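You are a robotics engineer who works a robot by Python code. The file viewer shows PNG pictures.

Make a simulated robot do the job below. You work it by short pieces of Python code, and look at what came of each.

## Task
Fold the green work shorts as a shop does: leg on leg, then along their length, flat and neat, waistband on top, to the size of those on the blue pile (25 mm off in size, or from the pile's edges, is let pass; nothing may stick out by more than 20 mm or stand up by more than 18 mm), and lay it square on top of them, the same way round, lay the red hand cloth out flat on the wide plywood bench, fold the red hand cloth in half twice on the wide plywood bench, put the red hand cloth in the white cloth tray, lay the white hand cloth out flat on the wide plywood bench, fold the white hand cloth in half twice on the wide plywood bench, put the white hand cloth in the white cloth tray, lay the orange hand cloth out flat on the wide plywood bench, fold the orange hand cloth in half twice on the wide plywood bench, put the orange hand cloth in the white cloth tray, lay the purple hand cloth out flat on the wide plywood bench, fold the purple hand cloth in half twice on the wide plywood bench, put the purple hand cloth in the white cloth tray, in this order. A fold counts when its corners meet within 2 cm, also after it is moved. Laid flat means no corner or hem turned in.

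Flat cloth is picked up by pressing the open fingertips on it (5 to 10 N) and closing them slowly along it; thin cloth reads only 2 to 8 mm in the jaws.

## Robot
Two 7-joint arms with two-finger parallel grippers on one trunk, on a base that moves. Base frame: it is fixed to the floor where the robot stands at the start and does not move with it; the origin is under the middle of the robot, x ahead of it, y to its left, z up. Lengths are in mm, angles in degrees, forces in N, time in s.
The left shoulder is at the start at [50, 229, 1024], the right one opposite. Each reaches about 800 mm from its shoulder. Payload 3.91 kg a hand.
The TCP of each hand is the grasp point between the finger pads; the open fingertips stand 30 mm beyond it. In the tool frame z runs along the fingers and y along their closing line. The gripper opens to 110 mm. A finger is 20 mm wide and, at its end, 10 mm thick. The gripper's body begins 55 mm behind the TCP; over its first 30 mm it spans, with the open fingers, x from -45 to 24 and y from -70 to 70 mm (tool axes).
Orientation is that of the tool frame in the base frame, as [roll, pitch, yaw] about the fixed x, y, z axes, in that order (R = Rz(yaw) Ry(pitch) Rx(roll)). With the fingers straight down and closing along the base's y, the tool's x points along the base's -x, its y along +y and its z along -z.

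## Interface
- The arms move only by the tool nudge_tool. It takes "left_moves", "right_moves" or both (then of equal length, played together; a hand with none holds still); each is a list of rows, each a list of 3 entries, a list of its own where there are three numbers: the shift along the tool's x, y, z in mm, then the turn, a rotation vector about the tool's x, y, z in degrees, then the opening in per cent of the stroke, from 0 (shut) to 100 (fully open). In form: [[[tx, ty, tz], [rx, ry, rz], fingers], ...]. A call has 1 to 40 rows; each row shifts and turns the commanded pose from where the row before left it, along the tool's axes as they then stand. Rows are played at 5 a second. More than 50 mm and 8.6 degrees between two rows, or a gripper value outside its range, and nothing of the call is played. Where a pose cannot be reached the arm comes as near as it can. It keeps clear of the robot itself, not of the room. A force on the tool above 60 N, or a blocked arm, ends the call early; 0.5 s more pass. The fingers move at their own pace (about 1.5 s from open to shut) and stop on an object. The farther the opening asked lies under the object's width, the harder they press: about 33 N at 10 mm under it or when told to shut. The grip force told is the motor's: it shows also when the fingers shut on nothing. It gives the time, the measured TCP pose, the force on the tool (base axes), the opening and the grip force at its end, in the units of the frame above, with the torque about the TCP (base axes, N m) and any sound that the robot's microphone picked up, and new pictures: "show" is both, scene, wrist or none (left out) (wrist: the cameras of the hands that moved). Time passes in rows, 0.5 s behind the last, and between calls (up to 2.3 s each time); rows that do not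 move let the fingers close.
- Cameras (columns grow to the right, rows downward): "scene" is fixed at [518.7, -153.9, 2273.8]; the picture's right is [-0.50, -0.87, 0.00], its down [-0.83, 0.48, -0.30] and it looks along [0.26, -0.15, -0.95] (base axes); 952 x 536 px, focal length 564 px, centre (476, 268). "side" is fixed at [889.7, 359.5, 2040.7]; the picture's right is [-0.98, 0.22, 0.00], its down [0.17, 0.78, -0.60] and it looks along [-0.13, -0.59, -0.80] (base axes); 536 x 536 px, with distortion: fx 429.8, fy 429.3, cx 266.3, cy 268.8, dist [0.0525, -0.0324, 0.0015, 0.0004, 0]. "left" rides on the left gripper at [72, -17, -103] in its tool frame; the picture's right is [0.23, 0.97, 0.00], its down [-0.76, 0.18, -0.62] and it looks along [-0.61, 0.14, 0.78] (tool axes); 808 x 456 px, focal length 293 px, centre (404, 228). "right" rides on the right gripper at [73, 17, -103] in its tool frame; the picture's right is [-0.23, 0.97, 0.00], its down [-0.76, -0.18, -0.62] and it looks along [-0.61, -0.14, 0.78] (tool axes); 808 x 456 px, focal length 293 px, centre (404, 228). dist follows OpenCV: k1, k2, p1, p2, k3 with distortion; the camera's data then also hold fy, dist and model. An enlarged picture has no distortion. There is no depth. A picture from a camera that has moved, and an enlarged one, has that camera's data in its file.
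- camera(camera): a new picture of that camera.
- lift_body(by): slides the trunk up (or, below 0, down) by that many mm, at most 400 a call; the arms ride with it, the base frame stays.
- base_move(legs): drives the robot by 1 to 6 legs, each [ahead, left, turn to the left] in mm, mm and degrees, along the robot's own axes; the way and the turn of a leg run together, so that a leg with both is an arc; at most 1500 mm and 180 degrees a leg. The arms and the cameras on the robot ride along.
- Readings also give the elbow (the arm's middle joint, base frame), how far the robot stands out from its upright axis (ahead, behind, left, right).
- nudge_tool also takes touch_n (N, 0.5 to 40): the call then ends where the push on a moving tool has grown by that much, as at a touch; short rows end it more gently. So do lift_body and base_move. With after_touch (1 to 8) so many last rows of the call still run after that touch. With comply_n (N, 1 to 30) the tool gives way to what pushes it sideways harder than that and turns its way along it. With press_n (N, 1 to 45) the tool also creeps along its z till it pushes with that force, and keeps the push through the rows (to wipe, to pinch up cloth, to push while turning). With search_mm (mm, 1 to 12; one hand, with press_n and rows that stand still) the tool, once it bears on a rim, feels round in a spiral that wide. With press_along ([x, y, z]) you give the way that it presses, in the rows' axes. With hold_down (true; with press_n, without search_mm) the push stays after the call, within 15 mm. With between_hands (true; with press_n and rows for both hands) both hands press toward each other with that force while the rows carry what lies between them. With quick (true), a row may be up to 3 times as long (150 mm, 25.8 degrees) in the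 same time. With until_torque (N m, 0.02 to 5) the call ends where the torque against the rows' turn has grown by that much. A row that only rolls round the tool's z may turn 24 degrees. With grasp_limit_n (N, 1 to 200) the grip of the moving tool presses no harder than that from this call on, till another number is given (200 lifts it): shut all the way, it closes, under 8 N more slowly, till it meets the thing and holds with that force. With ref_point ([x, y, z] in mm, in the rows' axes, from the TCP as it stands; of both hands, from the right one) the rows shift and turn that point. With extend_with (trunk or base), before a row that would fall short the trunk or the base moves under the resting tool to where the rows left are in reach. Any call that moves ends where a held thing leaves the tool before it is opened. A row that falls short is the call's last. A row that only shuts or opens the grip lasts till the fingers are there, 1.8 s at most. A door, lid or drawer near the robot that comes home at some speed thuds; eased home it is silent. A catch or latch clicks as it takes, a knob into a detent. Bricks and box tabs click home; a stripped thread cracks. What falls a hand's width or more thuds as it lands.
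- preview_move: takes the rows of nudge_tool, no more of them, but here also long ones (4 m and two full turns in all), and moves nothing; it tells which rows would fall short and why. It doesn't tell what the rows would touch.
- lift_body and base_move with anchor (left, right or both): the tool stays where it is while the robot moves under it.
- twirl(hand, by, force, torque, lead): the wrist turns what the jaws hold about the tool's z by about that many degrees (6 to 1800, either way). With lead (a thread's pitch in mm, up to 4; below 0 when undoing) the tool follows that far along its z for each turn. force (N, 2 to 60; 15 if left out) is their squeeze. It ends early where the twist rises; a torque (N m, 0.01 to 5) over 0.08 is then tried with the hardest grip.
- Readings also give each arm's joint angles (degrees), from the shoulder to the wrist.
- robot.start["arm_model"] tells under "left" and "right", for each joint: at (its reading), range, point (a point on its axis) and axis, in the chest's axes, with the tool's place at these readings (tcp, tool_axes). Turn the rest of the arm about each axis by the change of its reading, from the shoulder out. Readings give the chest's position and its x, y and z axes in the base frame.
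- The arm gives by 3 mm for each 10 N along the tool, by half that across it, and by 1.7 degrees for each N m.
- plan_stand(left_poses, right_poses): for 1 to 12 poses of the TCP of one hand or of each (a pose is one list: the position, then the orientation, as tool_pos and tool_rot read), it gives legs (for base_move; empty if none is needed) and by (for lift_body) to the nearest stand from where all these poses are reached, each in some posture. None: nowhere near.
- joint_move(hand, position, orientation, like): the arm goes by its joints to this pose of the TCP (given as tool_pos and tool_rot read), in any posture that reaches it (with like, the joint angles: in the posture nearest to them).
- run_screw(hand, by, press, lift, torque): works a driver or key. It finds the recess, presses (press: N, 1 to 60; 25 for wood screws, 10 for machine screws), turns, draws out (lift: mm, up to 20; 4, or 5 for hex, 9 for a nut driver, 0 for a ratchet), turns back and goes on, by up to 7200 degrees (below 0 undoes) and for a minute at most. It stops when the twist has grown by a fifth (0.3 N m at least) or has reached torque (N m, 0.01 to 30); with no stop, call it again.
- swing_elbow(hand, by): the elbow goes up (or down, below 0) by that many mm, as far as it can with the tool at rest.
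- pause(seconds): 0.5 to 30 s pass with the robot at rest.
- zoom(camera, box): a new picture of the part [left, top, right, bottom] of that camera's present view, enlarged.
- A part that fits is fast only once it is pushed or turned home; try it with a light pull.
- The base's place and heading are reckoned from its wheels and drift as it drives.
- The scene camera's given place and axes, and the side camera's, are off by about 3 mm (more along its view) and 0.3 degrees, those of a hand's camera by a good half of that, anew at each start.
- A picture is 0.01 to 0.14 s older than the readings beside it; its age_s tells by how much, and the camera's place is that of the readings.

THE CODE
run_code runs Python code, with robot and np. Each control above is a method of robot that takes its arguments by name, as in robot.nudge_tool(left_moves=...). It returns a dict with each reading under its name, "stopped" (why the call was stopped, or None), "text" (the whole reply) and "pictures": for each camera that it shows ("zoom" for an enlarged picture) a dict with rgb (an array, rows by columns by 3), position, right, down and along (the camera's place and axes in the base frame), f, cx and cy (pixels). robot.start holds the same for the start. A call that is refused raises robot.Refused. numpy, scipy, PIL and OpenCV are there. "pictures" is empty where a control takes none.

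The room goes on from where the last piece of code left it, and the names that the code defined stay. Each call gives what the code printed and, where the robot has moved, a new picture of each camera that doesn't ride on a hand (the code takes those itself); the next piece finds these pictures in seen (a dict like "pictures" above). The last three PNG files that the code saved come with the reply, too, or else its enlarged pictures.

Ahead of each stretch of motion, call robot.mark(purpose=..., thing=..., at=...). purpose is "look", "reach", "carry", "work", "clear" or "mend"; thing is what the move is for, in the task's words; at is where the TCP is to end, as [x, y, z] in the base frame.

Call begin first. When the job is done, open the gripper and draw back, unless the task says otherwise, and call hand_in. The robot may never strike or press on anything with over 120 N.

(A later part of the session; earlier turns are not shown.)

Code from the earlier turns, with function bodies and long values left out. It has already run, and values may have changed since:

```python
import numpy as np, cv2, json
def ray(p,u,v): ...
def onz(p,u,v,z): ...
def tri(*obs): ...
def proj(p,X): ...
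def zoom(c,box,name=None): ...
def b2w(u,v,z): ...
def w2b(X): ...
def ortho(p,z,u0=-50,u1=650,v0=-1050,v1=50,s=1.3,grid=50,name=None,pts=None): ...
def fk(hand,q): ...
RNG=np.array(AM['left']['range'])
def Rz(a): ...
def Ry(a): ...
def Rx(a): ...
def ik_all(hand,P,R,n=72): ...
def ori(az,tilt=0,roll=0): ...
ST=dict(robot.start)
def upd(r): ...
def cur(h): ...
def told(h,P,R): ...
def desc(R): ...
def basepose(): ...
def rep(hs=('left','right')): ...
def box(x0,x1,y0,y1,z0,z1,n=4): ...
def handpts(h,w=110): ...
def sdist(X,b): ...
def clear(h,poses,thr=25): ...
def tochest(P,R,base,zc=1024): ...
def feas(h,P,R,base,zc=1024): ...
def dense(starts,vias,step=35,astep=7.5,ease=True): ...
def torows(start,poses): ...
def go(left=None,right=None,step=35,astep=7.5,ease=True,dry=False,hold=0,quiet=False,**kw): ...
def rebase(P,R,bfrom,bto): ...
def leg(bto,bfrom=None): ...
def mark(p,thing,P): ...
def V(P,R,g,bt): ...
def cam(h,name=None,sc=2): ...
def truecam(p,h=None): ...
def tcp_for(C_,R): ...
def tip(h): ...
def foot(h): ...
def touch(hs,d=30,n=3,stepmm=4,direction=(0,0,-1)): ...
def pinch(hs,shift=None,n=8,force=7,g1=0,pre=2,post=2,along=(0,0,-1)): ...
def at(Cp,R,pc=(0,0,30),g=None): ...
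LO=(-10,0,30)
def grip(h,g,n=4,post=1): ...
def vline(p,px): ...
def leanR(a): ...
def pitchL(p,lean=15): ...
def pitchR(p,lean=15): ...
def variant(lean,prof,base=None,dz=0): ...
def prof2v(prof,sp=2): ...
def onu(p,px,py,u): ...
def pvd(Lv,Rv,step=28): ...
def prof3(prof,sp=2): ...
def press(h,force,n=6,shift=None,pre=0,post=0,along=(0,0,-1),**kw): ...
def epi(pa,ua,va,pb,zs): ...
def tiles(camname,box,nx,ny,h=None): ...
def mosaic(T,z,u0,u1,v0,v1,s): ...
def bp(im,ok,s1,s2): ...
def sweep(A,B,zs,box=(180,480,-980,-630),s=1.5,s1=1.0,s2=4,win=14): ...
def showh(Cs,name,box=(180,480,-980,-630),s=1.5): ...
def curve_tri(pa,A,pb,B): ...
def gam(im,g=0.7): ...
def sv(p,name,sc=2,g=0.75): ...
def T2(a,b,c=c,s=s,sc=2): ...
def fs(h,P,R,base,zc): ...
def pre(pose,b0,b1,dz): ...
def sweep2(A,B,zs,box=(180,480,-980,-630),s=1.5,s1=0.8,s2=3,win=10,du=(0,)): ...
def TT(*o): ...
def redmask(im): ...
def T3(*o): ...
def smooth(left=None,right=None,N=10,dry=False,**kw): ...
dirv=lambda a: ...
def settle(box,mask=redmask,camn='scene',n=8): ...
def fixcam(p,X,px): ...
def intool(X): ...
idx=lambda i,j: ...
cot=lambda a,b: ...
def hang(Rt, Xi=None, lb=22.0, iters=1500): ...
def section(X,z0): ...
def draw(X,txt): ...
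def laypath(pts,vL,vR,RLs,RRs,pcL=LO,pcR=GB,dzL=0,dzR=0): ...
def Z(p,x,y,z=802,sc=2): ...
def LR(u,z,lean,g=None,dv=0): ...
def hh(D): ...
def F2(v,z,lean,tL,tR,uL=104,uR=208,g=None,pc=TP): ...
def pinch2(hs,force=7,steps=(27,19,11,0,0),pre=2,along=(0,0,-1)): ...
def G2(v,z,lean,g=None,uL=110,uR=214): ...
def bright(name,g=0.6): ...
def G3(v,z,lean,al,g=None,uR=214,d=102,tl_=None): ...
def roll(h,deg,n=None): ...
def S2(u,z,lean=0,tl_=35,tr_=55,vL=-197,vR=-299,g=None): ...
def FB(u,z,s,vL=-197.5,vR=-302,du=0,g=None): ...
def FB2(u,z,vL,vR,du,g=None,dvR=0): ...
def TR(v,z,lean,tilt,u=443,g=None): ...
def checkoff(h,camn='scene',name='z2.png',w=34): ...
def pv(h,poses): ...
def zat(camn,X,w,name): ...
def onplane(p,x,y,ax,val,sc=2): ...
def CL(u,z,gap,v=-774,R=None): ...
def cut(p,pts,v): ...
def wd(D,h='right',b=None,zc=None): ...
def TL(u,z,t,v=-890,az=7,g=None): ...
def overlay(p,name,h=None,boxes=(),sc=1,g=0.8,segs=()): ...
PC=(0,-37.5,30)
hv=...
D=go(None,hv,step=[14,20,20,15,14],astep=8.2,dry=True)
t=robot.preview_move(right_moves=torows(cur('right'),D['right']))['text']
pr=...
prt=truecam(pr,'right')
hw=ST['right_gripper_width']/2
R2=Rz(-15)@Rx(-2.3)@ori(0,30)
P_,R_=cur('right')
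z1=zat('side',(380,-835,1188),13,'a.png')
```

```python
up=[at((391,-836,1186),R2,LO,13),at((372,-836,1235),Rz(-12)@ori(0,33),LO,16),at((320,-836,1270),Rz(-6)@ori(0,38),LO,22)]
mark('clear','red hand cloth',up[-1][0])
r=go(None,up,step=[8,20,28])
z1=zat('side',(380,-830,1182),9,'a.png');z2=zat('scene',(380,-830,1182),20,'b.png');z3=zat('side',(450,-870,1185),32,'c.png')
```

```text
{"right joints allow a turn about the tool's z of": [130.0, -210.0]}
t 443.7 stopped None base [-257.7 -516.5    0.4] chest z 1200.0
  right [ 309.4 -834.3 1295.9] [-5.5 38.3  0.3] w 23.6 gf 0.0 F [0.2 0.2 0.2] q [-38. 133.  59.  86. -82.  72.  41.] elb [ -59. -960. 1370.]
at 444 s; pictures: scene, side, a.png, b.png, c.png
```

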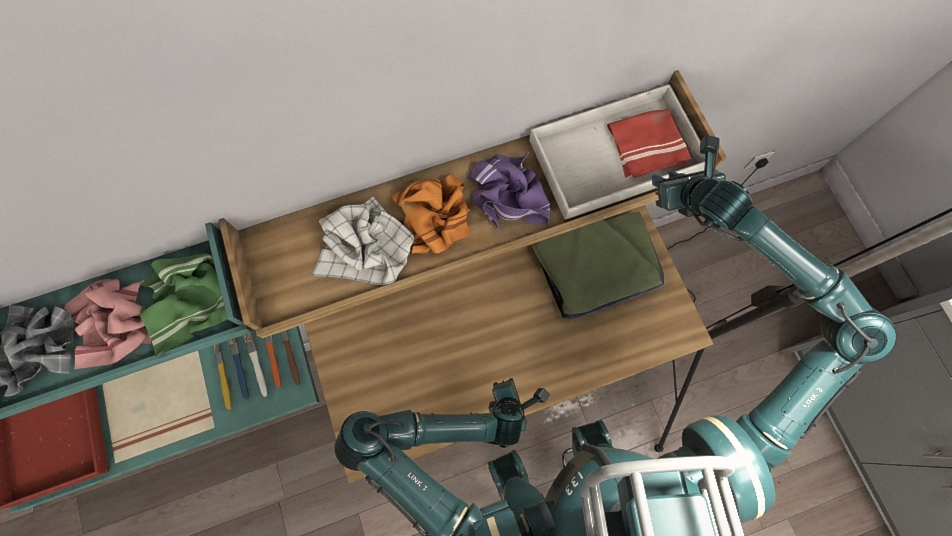

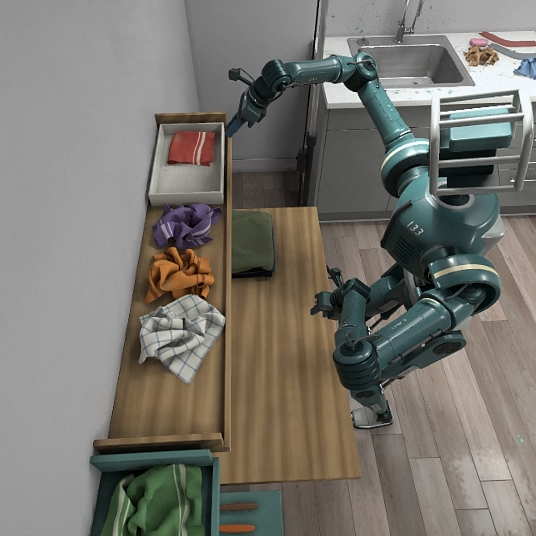

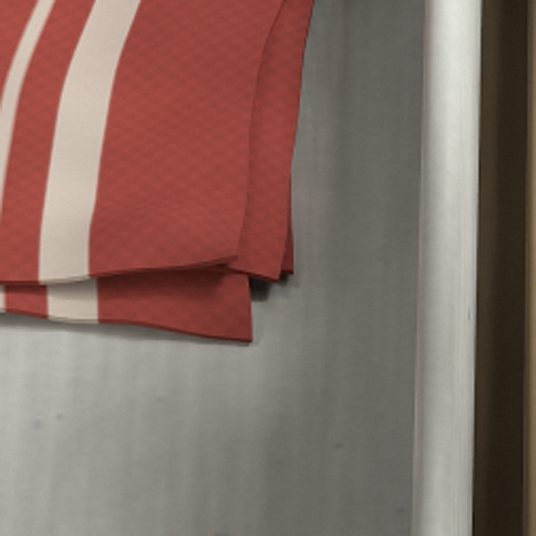

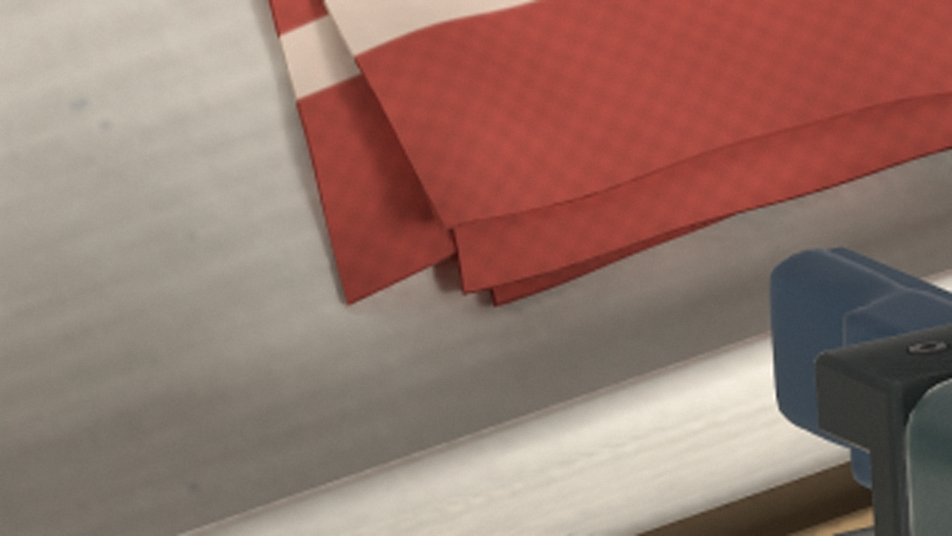

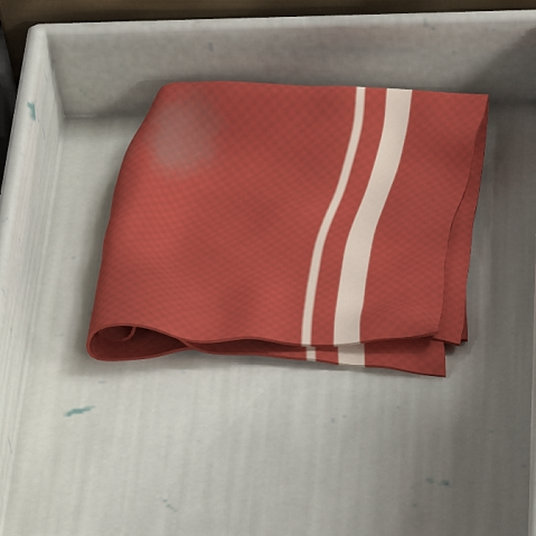

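```python
C=np.array([T3((z1,*a,1),(z2,*b_,1))[0] for a,b_ in[((238,259),(447,229)),((279,281),(465,293)),((294,274),(497,305)),((252,342),(348,303))]]);print(C)
print(np.linalg.norm(C[:,None]-C[None],axis=2).round(1))
```

```text
[[ 384.9 -826.6 1186.9]
 [ 377.8 -827.9 1180.4]
 [ 375.2 -831.9 1178.8]
 [ 382.9 -814.  1177.1]]
[[ 0.   9.7 13.7 16.1]
 [ 9.7  0.   5.  15.2]
 [13.7  5.   0.  19.6]
 [16.1 15.2 19.6  0. ]]
at 444 s; pictures: none, as the robot has not moved
```

```python
z1=zat('side',(445,-820,1185),46,'a.png');z2=zat('scene',(445,-820,1185),105,'b.png')
```

```text
at 444 s; pictures: a.png, b.png
```

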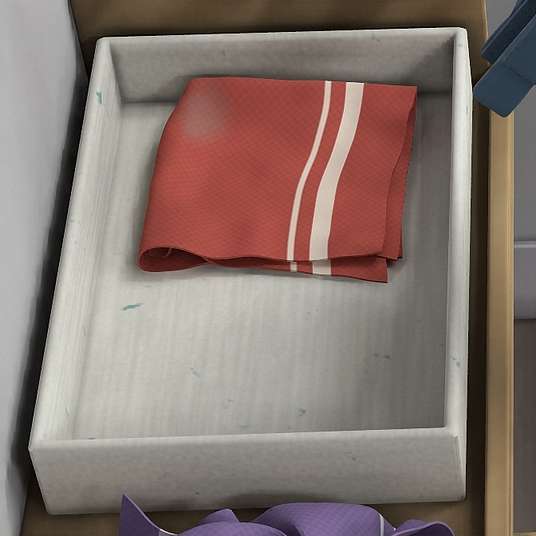

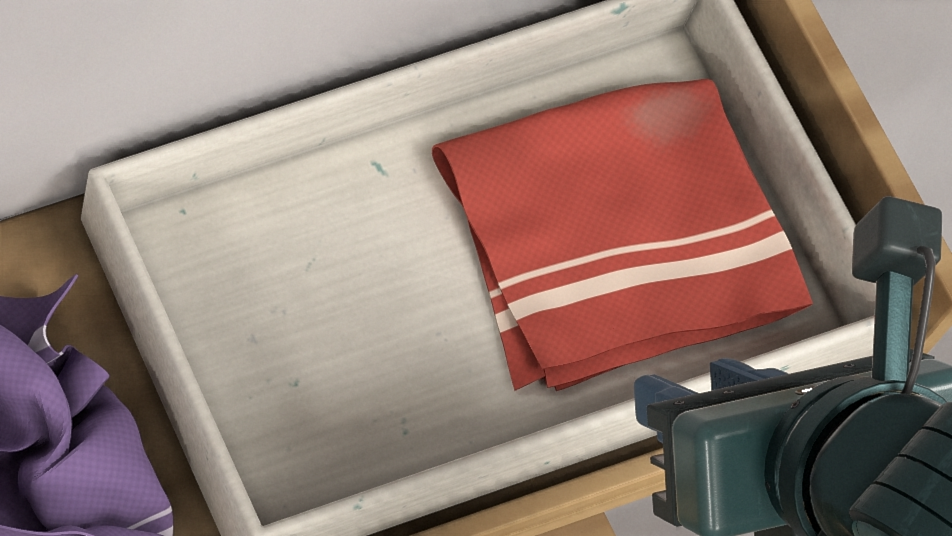

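```python
print('back-left',T3((z1,139,262,1),(z2,433,152,1)),'back-right',T3((z1,192,77,1),(z2,712,80,1)),'front-right',T3((z1,418,86,1),(z2,812,306,1)),'L4',T3((z1,387,283,1),(z2,514,390,1)))
print('left rim inner',T3((z1,45,440,1),(z2,107,180,1)),T3((z1,446,428,1),(z2,263,525,1)))
print('L4 left edge',[Z(z2,*q,1177.5,1) for q in[(497,325),(480,260),(470,220),(445,185)]])
def SL(u,v,z,az=0,t=36,g=50): return at((u,v,z),ori(az,t),LO,g)
test=[SL(400,-870,1250),SL(445,-895,1215),SL(445,-895,1171),SL(450,-820,1171),SL(455,-745,1171,-3),SL(440,-745,1215,-3),SL(330,-720,1280,0,42)]
D=go(None,test,step=25,dry=True);print(wd(D))
```

```text
back-left (array([ 511.5, -827.4, 1184.2]), [1.4, 1.4]) back-right (array([ 491.5, -960.4, 1203.6]), [0.9, 0.9]) front-right (array([ 367.7, -954.2, 1198.1]), [0.7, 0.7]) L4 (array([ 383. , -813.7, 1177.3]), [0.1, 0.1])
left rim inner (array([ 536.9, -664.3, 1211.2]), [0.9, 0.9]) (array([ 347.2, -663.9, 1212. ]), [0.7, 0.7])
L4 left edge [array([ 416.8, -820.2, 1177.5]), array([ 451.3, -827. , 1177.5]), array([ 472.8, -831.4, 1177.5]), array([ 494.5, -827.9, 1177.5])]
rows 23 {'right': {('fing', 'trayfloor'): (-1, 8), ('body', 'trayR'): (13, 8), ('fing', 'shelf'): (16, 8), ('body', 'trayF'): (14, 8), ('body', 'trayL'): (7, 14)}}
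right hand would fall short: row 12, 13, 14, 15 (row 12: joint 1, 2 at its end (1 is at the shoulder); short by 10.0 mm and 0.0 degrees; another posture of the arm reaches the last pose; with extend_with the robot looks for a place from which the rows are in reach)
[482, 503, 524, 544, 563, 580, 585, 576, 571, 568, 564, 561, 560, 561, 561, 562, 560, 550, 537, 520, 500, 478, 469]
at 444 s; pictures: scene, side
```

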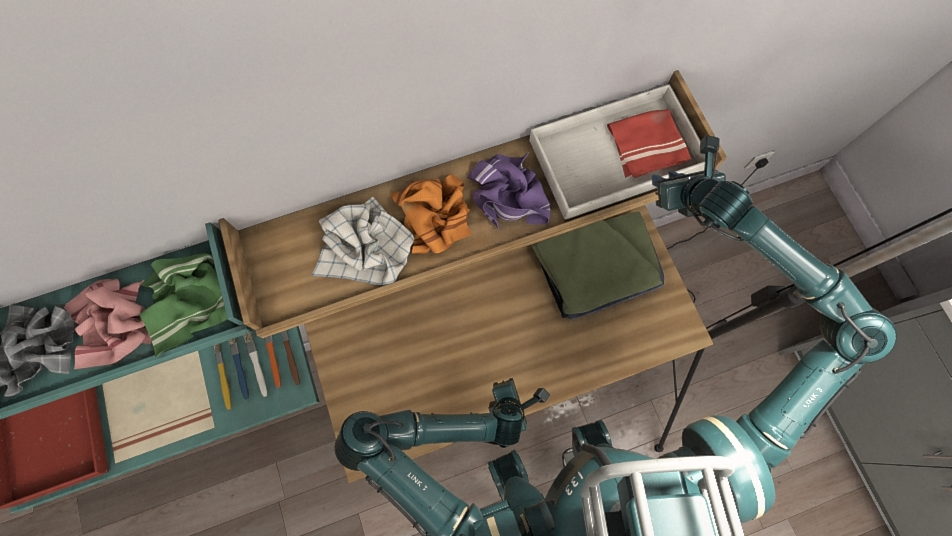

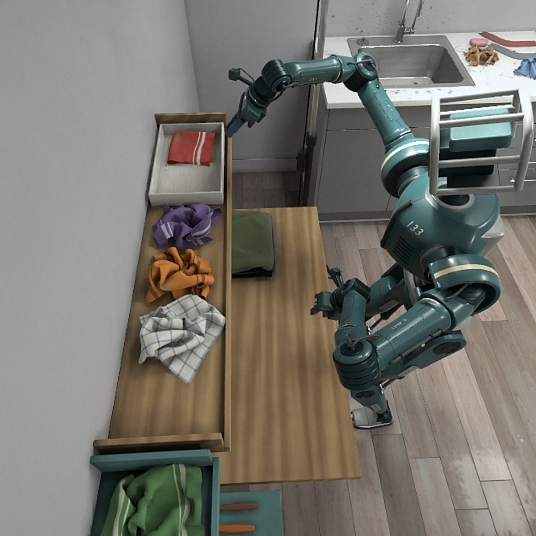

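```python
for u,az,t in[(420,0,30),(420,15,30),(425,25,30),(430,30,32)]:
    test=[SL(385,-870,1255,az,t+3,40),SL(u,-900,1215,az,t,40),SL(u,-900,1171,az,t,40),SL(u+3,-820,1171,az,t,40),SL(u+6,-740,1171,az,t,40),SL(u,-745,1215,az,t,40),SL(330,-740,1280,az,42,40)]
    print(u,az,t);D=go(None,test,step=25,dry=True);print(max(wd(D)))
```

```text
420 0 30
rows 22 {'right': {('fing', 'shelf'): (16, 8), ('fing', 'trayfloor'): (-1, 8), ('body', 'trayF'): (16, 8), ('body', 'trayR'): (15, 7), ('body', 'trayL'): (15, 14)}}
right hand would fall short: row 12, 13, 14, 16 (row 12: joint 1, 2 at its end (1 is at the shoulder); short by 7.0 mm and 0.0 degrees; another posture of the arm reaches the last pose; with extend_with the robot looks for a place from which the rows are in reach)
585
420 15 30
rows 22 {'right': {('fing', 'shelf'): (16, 8), ('fing', 'trayfloor'): (-1, 8), ('body', 'sideR'): (14, 7), ('body', 'trayF'): (16, 8), ('body', 'trayR'): (12, 8)}}
right hand would fall short: row 13, 14, 16 (row 13: joint 1, 2 at its end (1 is at the shoulder); short by 22.0 mm and 0.0 degrees; another posture of the arm reaches the last pose; with extend_with the robot looks for a place from which the rows are in reach)
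596
425 25 30
rows 23 {'right': {('fing', 'shelf'): (16, 9), ('fing', 'trayfloor'): (-1, 9), ('body', 'sideR'): (6, 8), ('body', 'trayF'): (16, 9), ('body', 'trayR'): (13, 9)}}
right hand would fall short: row 7, 14, 15, 17 (row 7: joint 1, 2 at its end (1 is at the shoulder); short by 17.0 mm and 1.0 degrees; another posture of the arm reaches the last pose; with extend_with the robot looks for a place from which the rows are in reach)
610
430 30 32
rows 24 {'right': {('fing', 'trayfloor'): (-1, 9), ('body', 'sideR'): (2, 9), ('fing', 'shelf'): (16, 9), ('body', 'trayF'): (14, 13), ('body', 'trayR'): (11, 10)}}
right hand would fall short: row 8, 15, 16, 18 (row 8: joint 1, 2 at its end (1 is at the shoulder); short by 26.0 mm and 1.0 degrees; another posture of the arm reaches the last pose; with extend_with the robot looks for a place from which the rows are in reach)
617
at 444 s; pictures: scene, side
```

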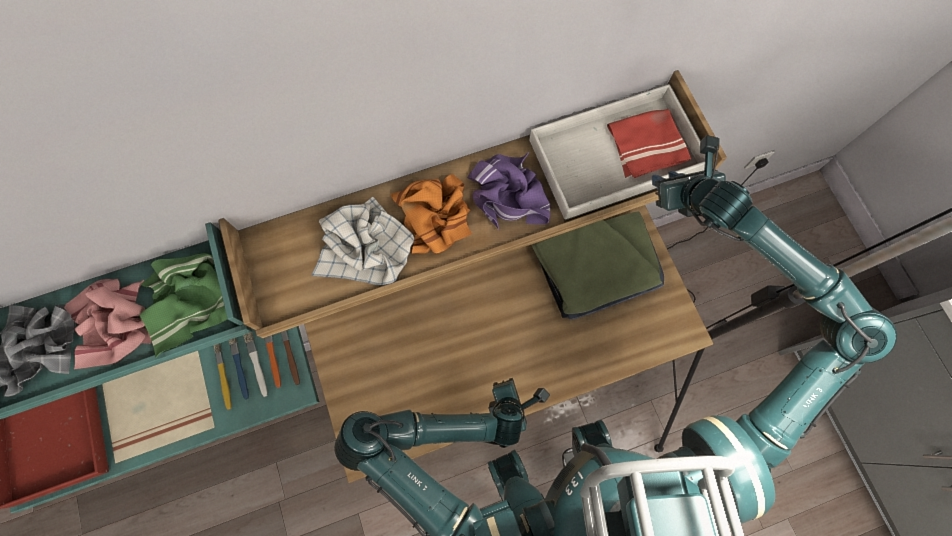

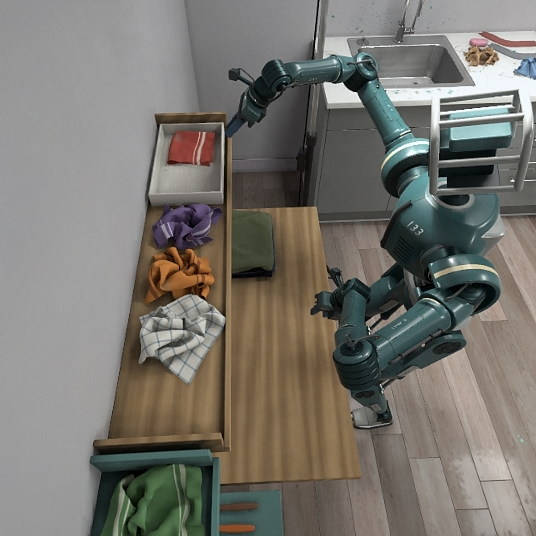

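```python
for u,du,az,t in[(415,-6,0,31),(418,-10,-6,31),(412,-2,-8,30)]:
    test=[SL(385,-870,1250,az,t+4,40),SL(u,-900,1210,az,t+1,40),SL(u,-900,1171,az,t,40),SL(u+du/2,-820,1171,az,t,40),SL(u+du,-738,1171,az,t,40),SL(u+du-15,-742,1215,az,t+3,40),SL(330,-740,1270,az,42,40)]
    print(u,az,t);D=go(None,test,step=25,dry=True);print(max(wd(D)))
```

```text
415 0 31
rows 21 {'right': {('fing', 'trayfloor'): (-1, 7), ('fing', 'shelf'): (16, 7), ('body', 'trayF'): (16, 7), ('body', 'trayR'): (12, 7), ('body', 'trayL'): (14, 14)}}
right hand would fall short: row 13, 14 (row 13: joint 1, 2 at its end (1 is at the shoulder); short by 6.0 mm and 0.0 degrees; another posture of the arm reaches the last pose; with extend_with the robot looks for a place from which the rows are in reach)
572
418 -6 31
rows 21 {'right': {('fing', 'trayfloor'): (-1, 7), ('fing', 'shelf'): (16, 7), ('body', 'trayF'): (15, 11), ('body', 'trayR'): (18, 7), ('body', 'trayL'): (11, 13)}}
right hand would fall short: row 13, 14 (row 13: joint 1, 2 at its end (1 is at the shoulder); short by 18.0 mm and 0.0 degrees; another posture of the arm reaches the last pose; with extend_with the robot looks for a place from which the rows are in reach)
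572
412 -8 30
rows 21 {'right': {('fing', 'trayfloor'): (-1, 7), ('fing', 'shelf'): (16, 7), ('body', 'trayF'): (16, 7), ('body', 'trayR'): (23, 7), ('body', 'trayL'): (12, 13)}}
right hand would fall short: row 13, 14 (row 13: joint 1, 2 at its end (1 is at the shoulder); short by 32.0 mm and 0.0 degrees; another posture of the arm reaches the last pose; with extend_with the robot looks for a place from which the rows are in reach)
570
at 444 s; pictures: scene, side
```

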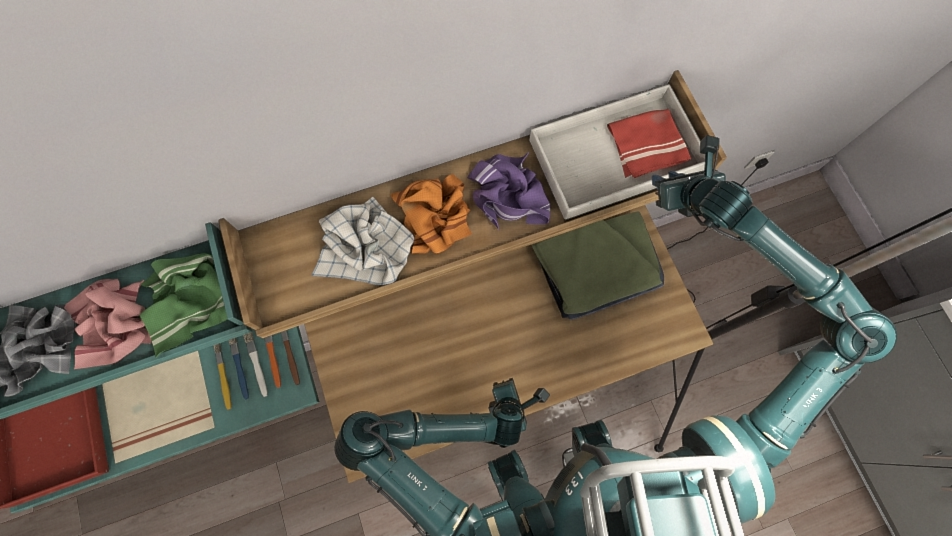

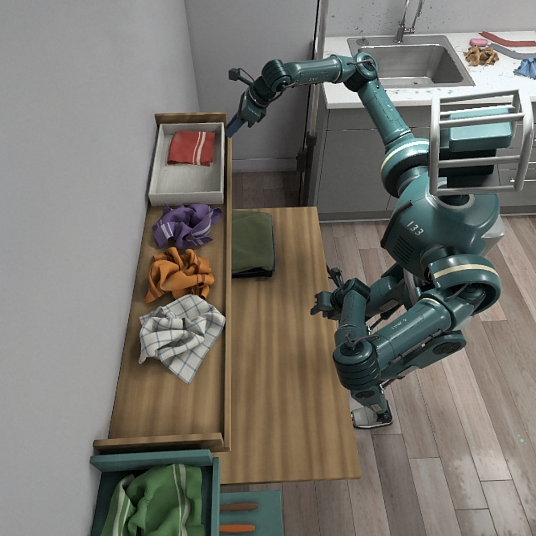

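```python
def branch_ok(P,R,base,zc,h='right'):
    Pc,Rc_=tochest(P,R,base,zc);s=ik_all(h,Pc,Rc_,180)
    m=[np.minimum(q-RNG[:,0],RNG[:,1]-q)[[0,1]].min() for sw,q,e,_ in s if q[1]>95]
    return round(max(m),1) if m else None
b=basepose()
for zc in(1150,1200,1280):
  for az,t in[(0,31),(12,31)]:
    print(zc,az,[[branch_ok(*SL(u,v,1171,az,t)[:2],b,zc) for v in(-900,-780,-760,-740)] for u in(405,420)])
```

```text
1150 0 [[np.float64(6.3), None, None, None], [np.float64(2.7), None, None, None]]
1150 12 [[np.float64(6.0), np.float64(1.2), None, None], [np.float64(1.9), None, None, None]]
1200 0 [[np.float64(8.6), np.float64(2.5), np.float64(0.9), None], [np.float64(5.7), None, None, None]]
1200 12 [[np.float64(8.6), np.float64(3.6), np.float64(2.2), np.float64(0.6)], [np.float64(5.3), np.float64(1.0), None, None]]
1280 0 [[np.float64(8.7), np.float64(3.1), np.float64(1.3), None], [np.float64(6.2), np.float64(0.8), None, None]]
1280 12 [[np.float64(8.6), np.float64(4.1), np.float64(2.9), np.float64(1.1)], [np.float64(5.9), np.float64(1.7), np.float64(0.6), None]]
at 444 s; pictures: none, as the robot has not moved
```

```python
mark('mend','red hand cloth',SL(412,-895,1171,0,30)[0])
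r=upd(robot.base_move(legs=[leg((-246,-477,0))]));rep();print(basepose())
test=[SL(380,-860,1250,0,34,34),SL(414,-895,1215,0,31,34),SL(414,-895,1171,0,30,34),SL(414,-820,1171,0,30,34),SL(414,-735,1171,0,30,34),SL(400,-740,1215,0,33,34),SL(330,-740,1270,0,42,34)]
D=go(None,test,step=25,dry=True);print(max(wd(D)))
```

```text
t 445.0 stopped None base [-240.9 -480.8   -0.1] chest z 1199.9
  left [  70.1 -411.1  902.4] [-34.4  25.8  58.6] w 31.4 gf 0.0 F [-0.5  0.2 -1.4] q [  93.   35. -125.  138. -143.   61.   27.] elb [  67.  -85. 1202.]
  right [ 319.2 -799.3 1296. ] [-6.  38.2  0.3] w 23.6 gf 0.1 F [0.2 0.  0.2] q [-38. 133.  59.  86. -82.  73.  40.] elb [ -50. -923. 1370.]
[-240.9 -480.8   -0.1]
rows 21 {'right': {('fing', 'shelf'): (16, 8), ('fing', 'trayfloor'): (-1, 8), ('body', 'trayF'): (17, 8), ('body', 'trayR'): (18, 7), ('body', 'trayL'): (14, 13)}}
every row is in reach
571
at 445 s; pictures: scene, side
```

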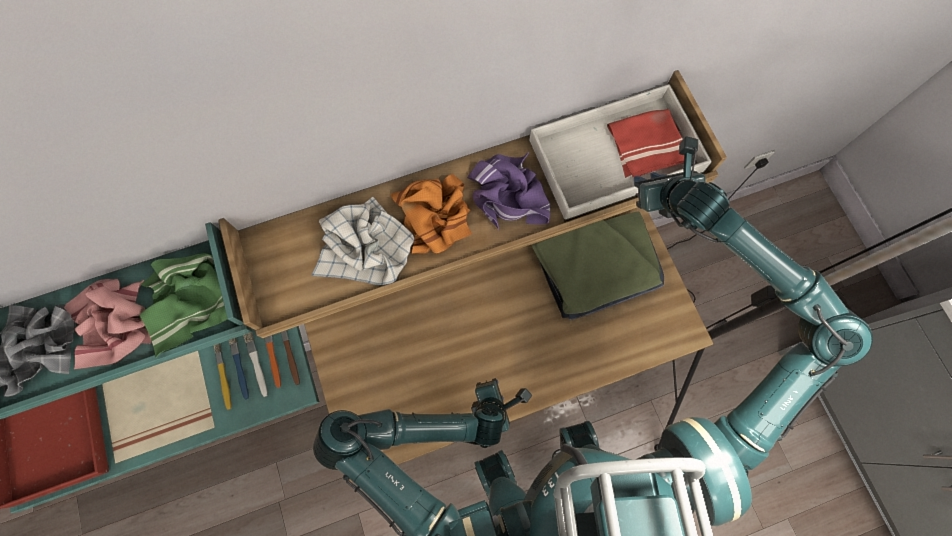

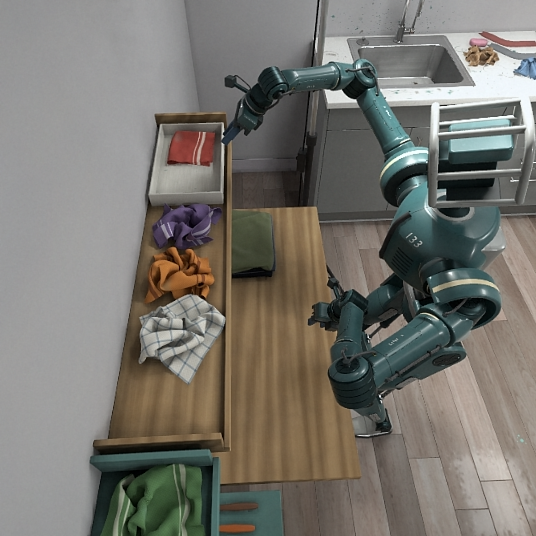

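```python
mark('mend','red hand cloth',SL(418,-740,1171,0,30)[0])
r=go(None,[SL(380,-860,1250,0,34,34),SL(416,-895,1215,0,31,34),SL(418,-897,1178,0,30,34)],step=[26,22,15])
pr=cam('right','a.png');prt=truecam(pr,'right')
r=touch('right',d=14,n=2,stepmm=2);P_,R_=cur('right');print(P_+R_@LO)
r=press('right',2.5,n=10,shift=(0,125,0),pre=0,post=1);rep(['right'])
z2=zat('scene',(445,-760,1185),90,'b.png');pr=cam('right','c.png')
```

```text
{"right joints allow a turn about the tool's z of": [170.0, -180.0]}
t 447.3 stopped None base [-240.8 -480.7   -0.1] chest z 1199.4
  right [ 411.1 -897.7 1208.4] [ 0.6 30.2  0.5] w 37.6 gf 0.1 F [0.3 0.1 0.2] q [-59. 139.  61.  50. -70.  69.   5.] elb [  20. -897. 1317.]
[ 417.5 -896.9 1170.5]
right low edge [ 417.5 -771.8 1169.5] {}
t 451.5 stopped None base [-240.9 -480.6   -0.1] chest z 1199.4
  right [ 411.1 -771.7 1200.5] [-0.5 30.1 -0.5] w 37.6 gf 0.0 F [-0.  -0.9  3.2] q [-56. 148.  56.  63. -71.  65.  25.] elb [  33. -860. 1343.]
at 452 s; pictures: scene, side, a.png, b.png, c.png
```

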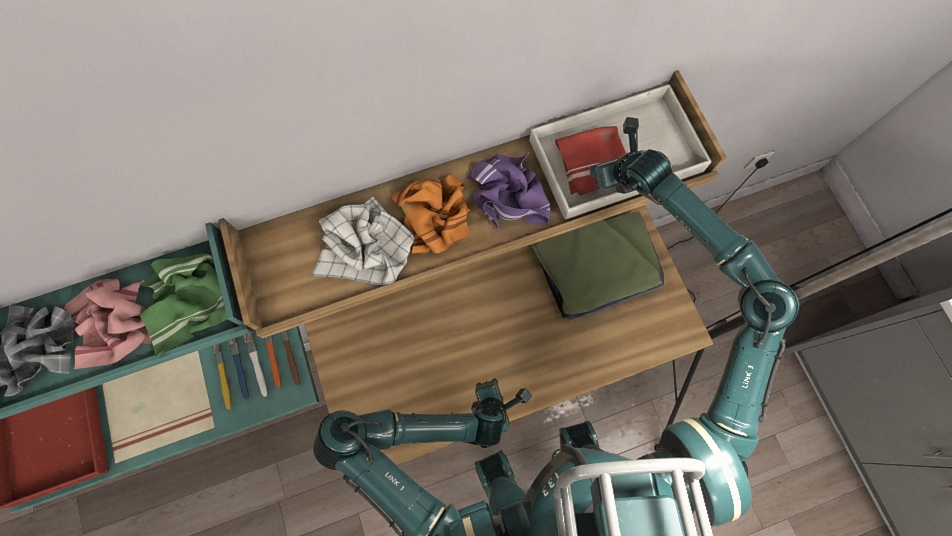

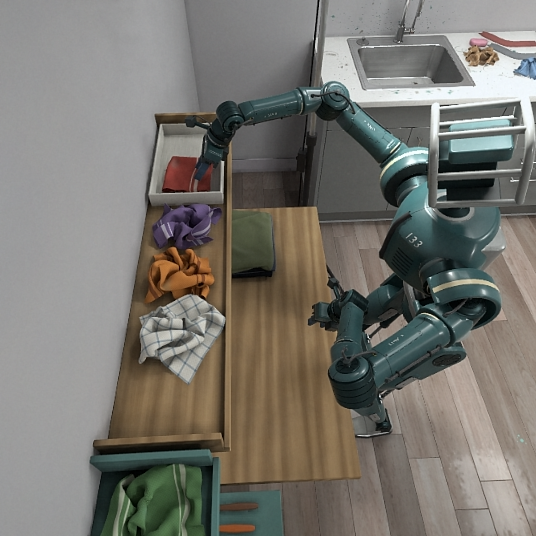

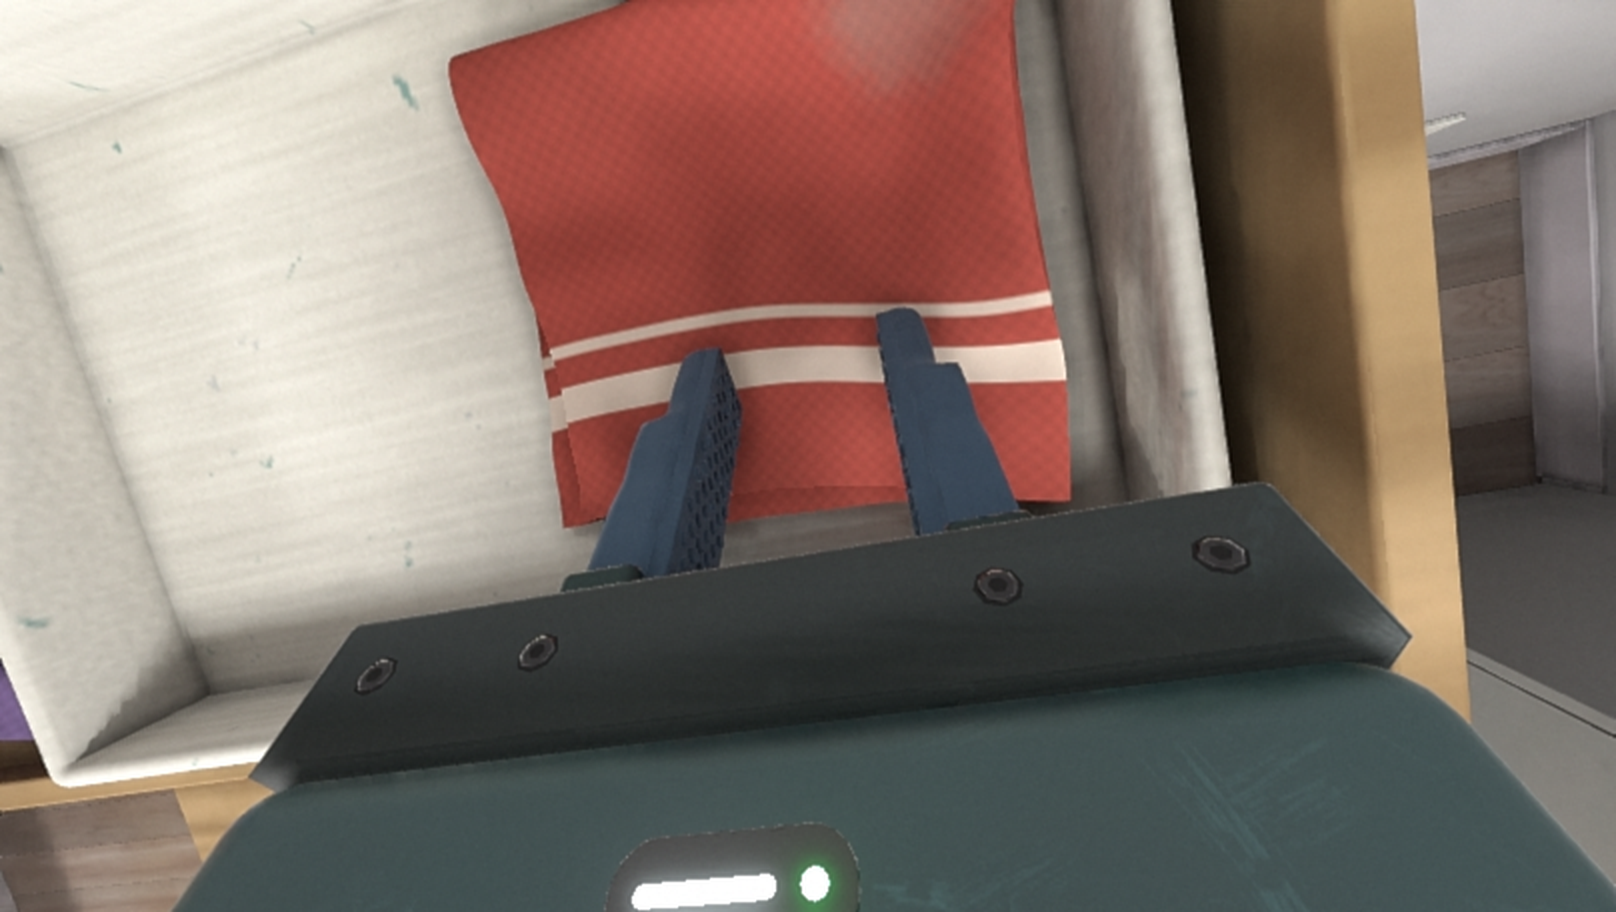

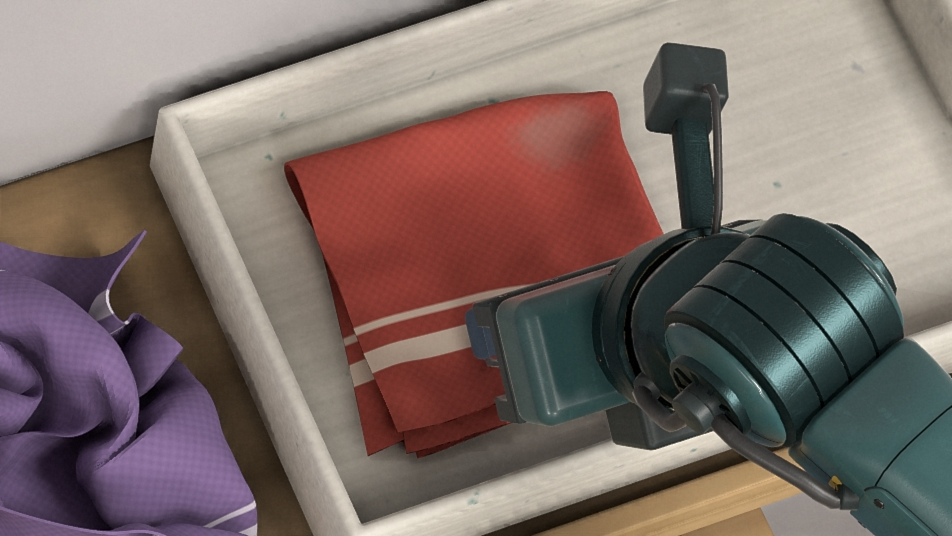

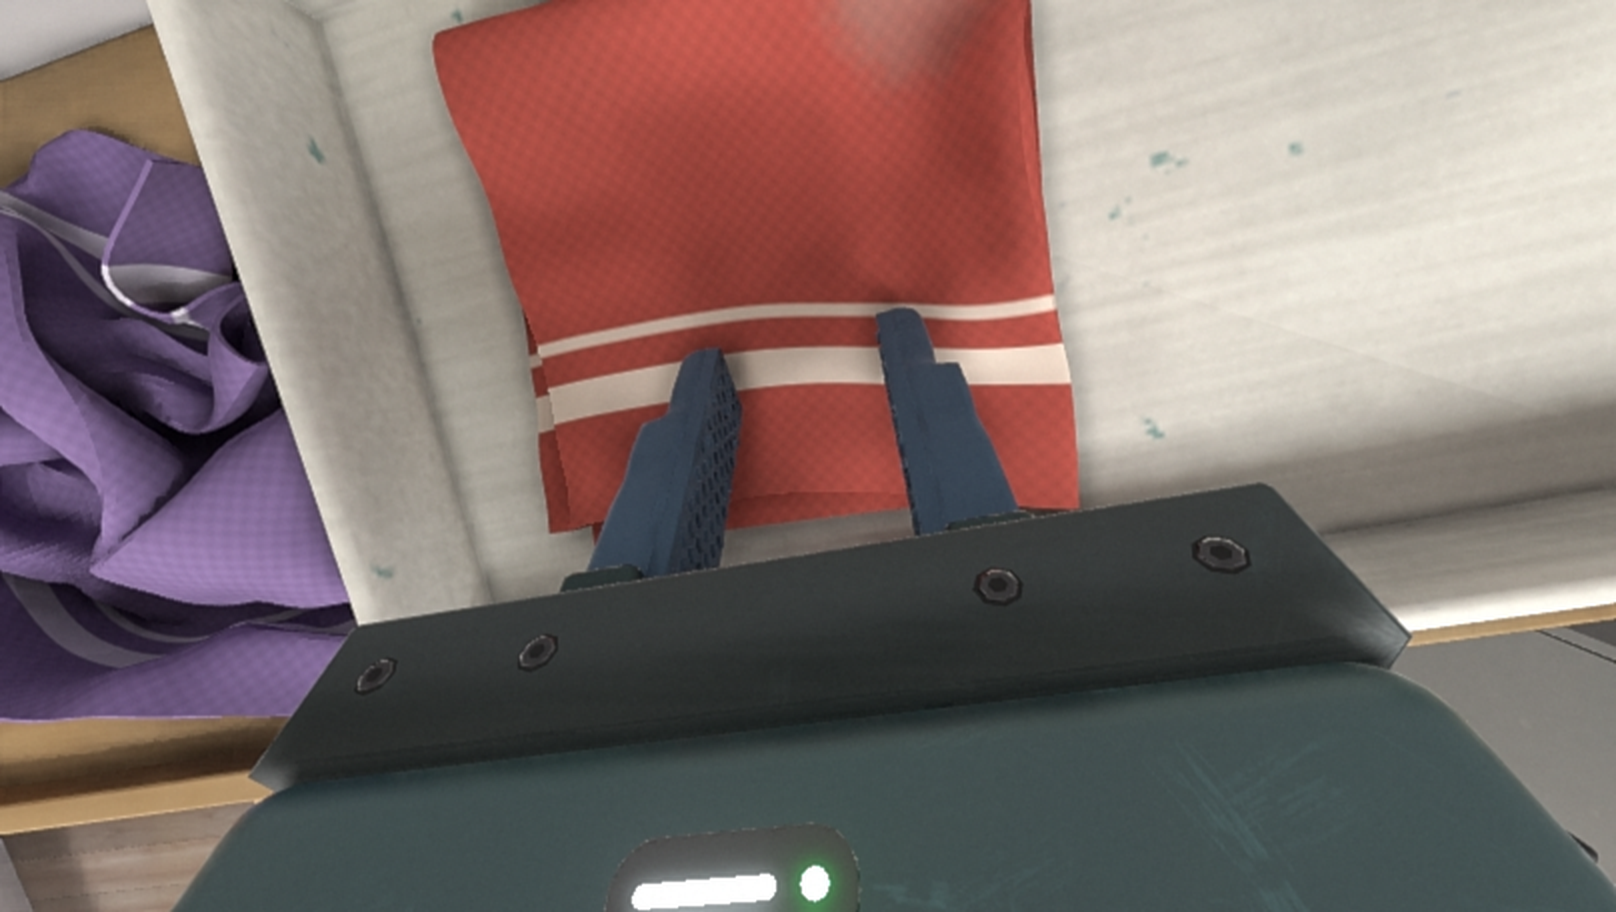

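```python
prt=truecam(pr,'right')
print('L4',Z(prt,552,532,1165),'L1',Z(prt,570,520,1173),'back-left',Z(prt,433,42,1175),'wall floor',Z(prt,490,590,1164),Z(prt,410,300,1164),Z(prt,328,25,1164),'rim',Z(prt,358,622,1201),Z(prt,150,0,1201))
print('fixed L4',Z(z2,367,456,1177.3,1),'L1',Z(z2,398,431,1186,1),'L3',Z(z2,417,457,1179,1),'BL',Z(z2,285,167,1184,1),'rim',Z(z2,361,524,1212,1),Z(z2,178,110,1212,1))
```

```text
L4 [ 390.9 -683.9 1165. ] L1 [ 394.9 -695.4 1173. ] back-left [ 522.8 -693.6 1175. ] wall floor [ 375.8 -657.8 1164. ] [ 466.2 -658.8 1164. ] [ 542.  -657.8 1164. ] rim [ 383.6 -649.5 1201. ] [ 530.3 -647.5 1201. ]
fixed L4 [ 386.  -688.2 1177.3] L1 [ 388.6 -701.2 1186. ] L3 [ 378.1 -706.3 1179. ] BL [ 514.9 -705.  1184. ] rim [ 347.6 -663.5 1212. ] [ 540.1 -664.6 1212. ]
at 452 s; pictures: none, as the robot has not moved
```

```python
r=press('right',2.5,n=5,shift=(0,33,0),pre=0,post=1);rep(['right'])
z2=zat('scene',(385,-675,1185),22,'b.png');pr=cam('right','c.png');zz=zoom('right',[210,200,350,290],'a.png')
```

```text
right low edge [ 416.7 -740.3 1169.4] {'right hand out of reach, approached as far as the arm can': 'row 5 (row 5: joint 1, 2 at its end (1 is at the shoulder); short by 0.0 mm and 0.0 degrees)'}
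t 453.0 stopped None base [-240.8 -480.7   -0.1] chest z 1199.4
  right [ 410.3 -740.2 1200.4] [-0.3 30.1 -0.3] w 37.6 gf 0.2 F [ 0.4 -0.7  2.9] q [-61. 148.  69.  64. -81.  70.  31.] elb [  46. -857. 1324.]
at 453 s; pictures: scene, side, b.png, c.png, a.png
```

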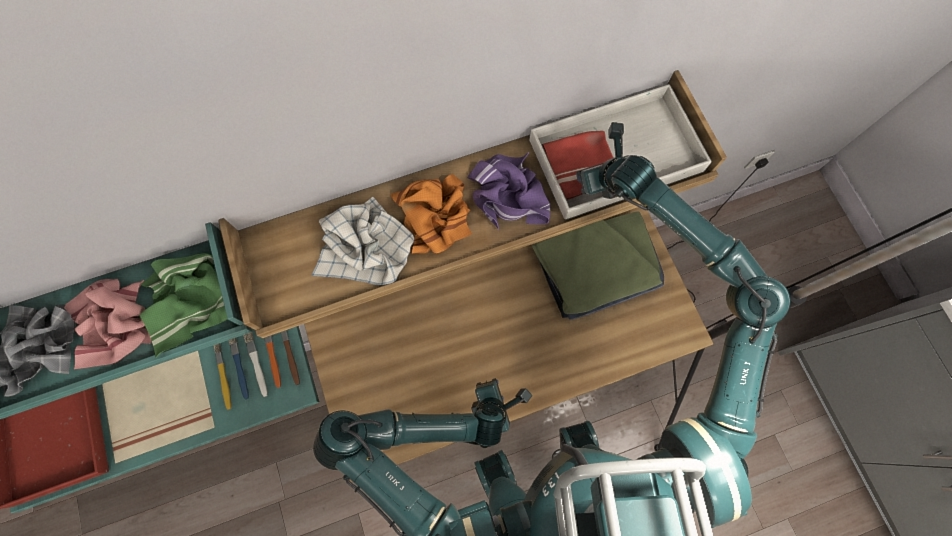

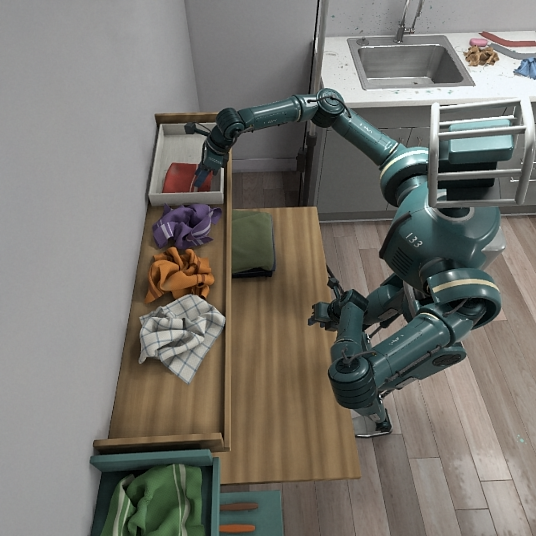

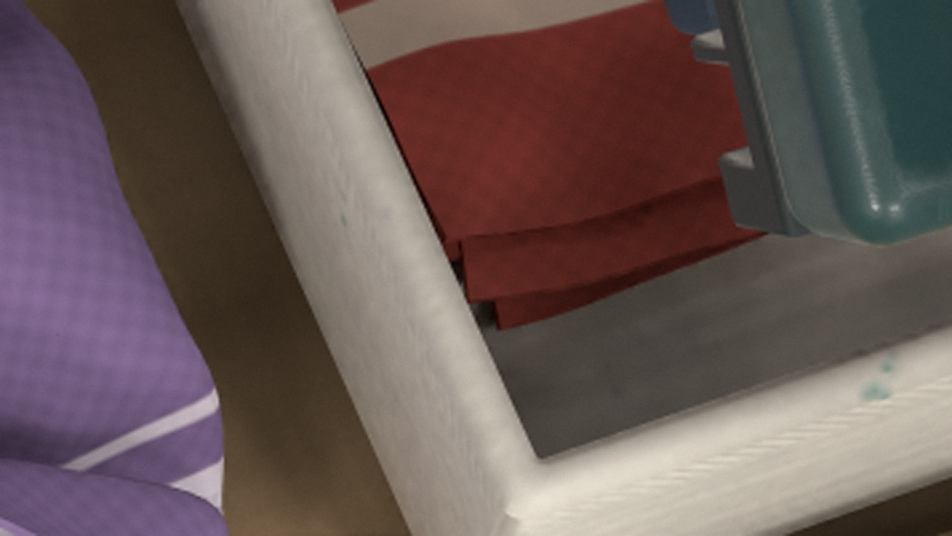

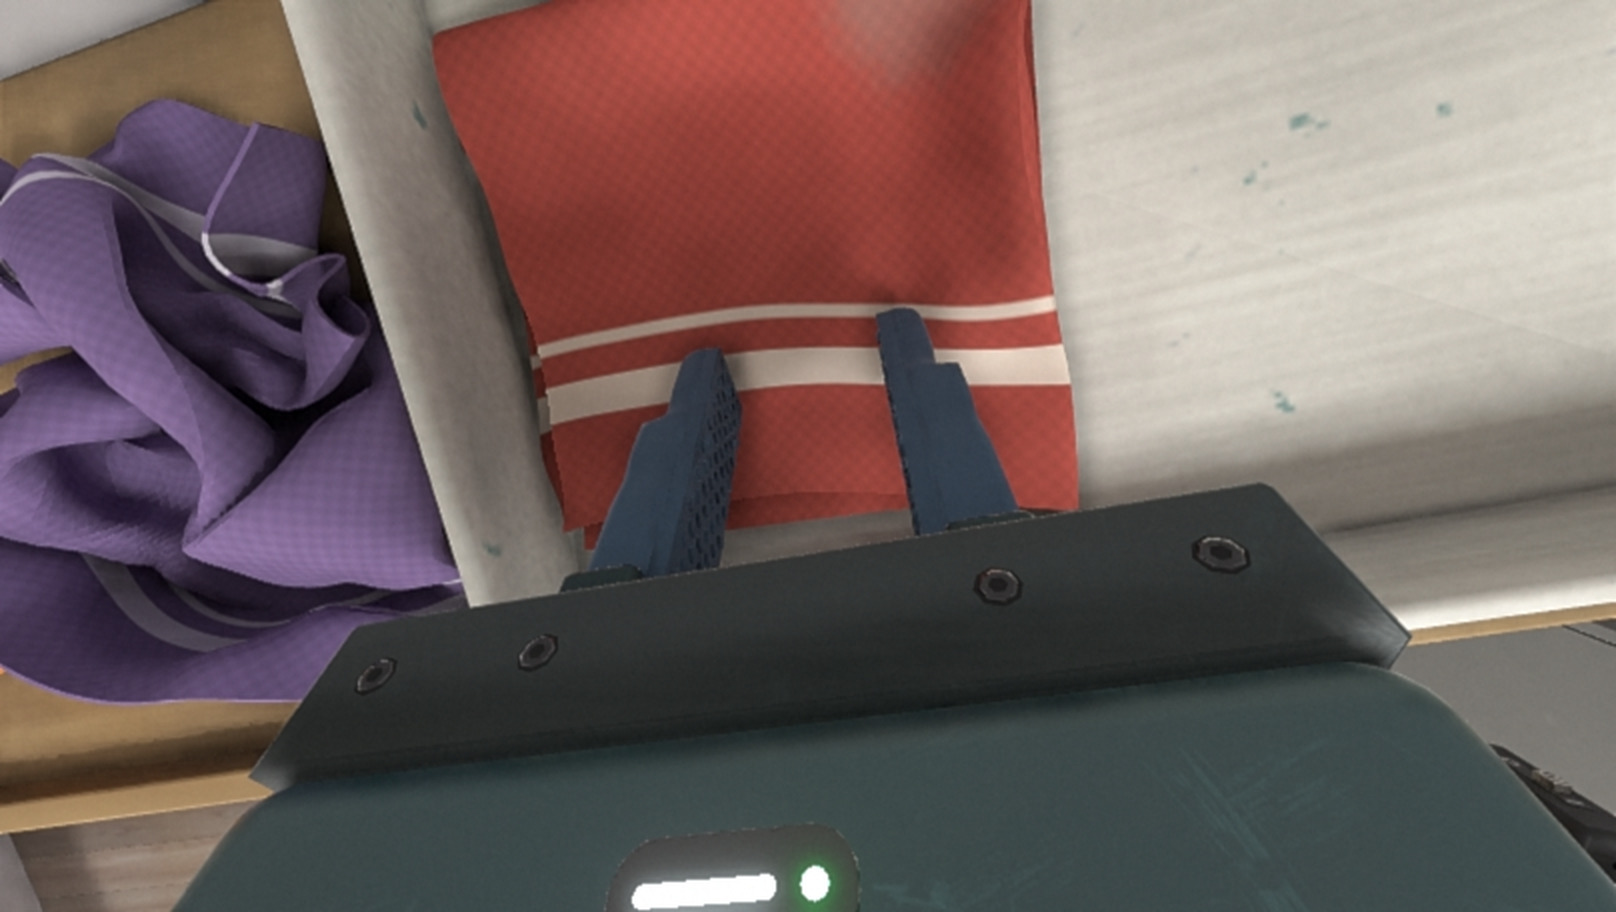

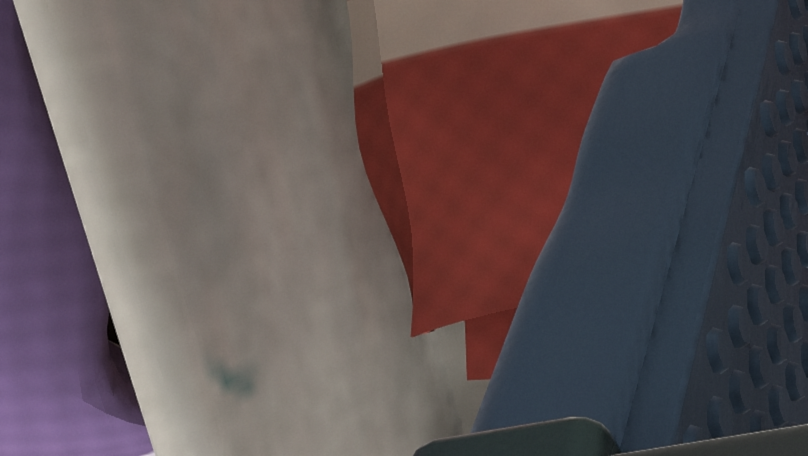

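```python
up=[SL(415,-742,1186,0,31,34),SL(392,-748,1230,0,35,34),SL(325,-752,1272,0,42,30)]
mark('clear','red hand cloth',up[-1][0])
r=go(None,up,step=[9,20,28])
z2=zat('scene',(385,-675,1185),22,'b.png');z1=zat('side',(440,-720,1185),32,'a.png');pr=cam('right','c.png')
```

```text
{"right joints allow a turn about the tool's z of": [130.0, -210.0]}
t 455.2 stopped None base [-240.8 -480.7   -0.1] chest z 1199.5
  right [ 313.6 -751.2 1300.9] [ 0.1 41.8  0.1] w 34.6 gf 0.0 F [0.  0.  0.1] q [-46. 132.  74.  91. -89.  75.  43.] elb [ -32. -925. 1349.]
at 455 s; pictures: scene, side, b.png, a.png, c.png
```

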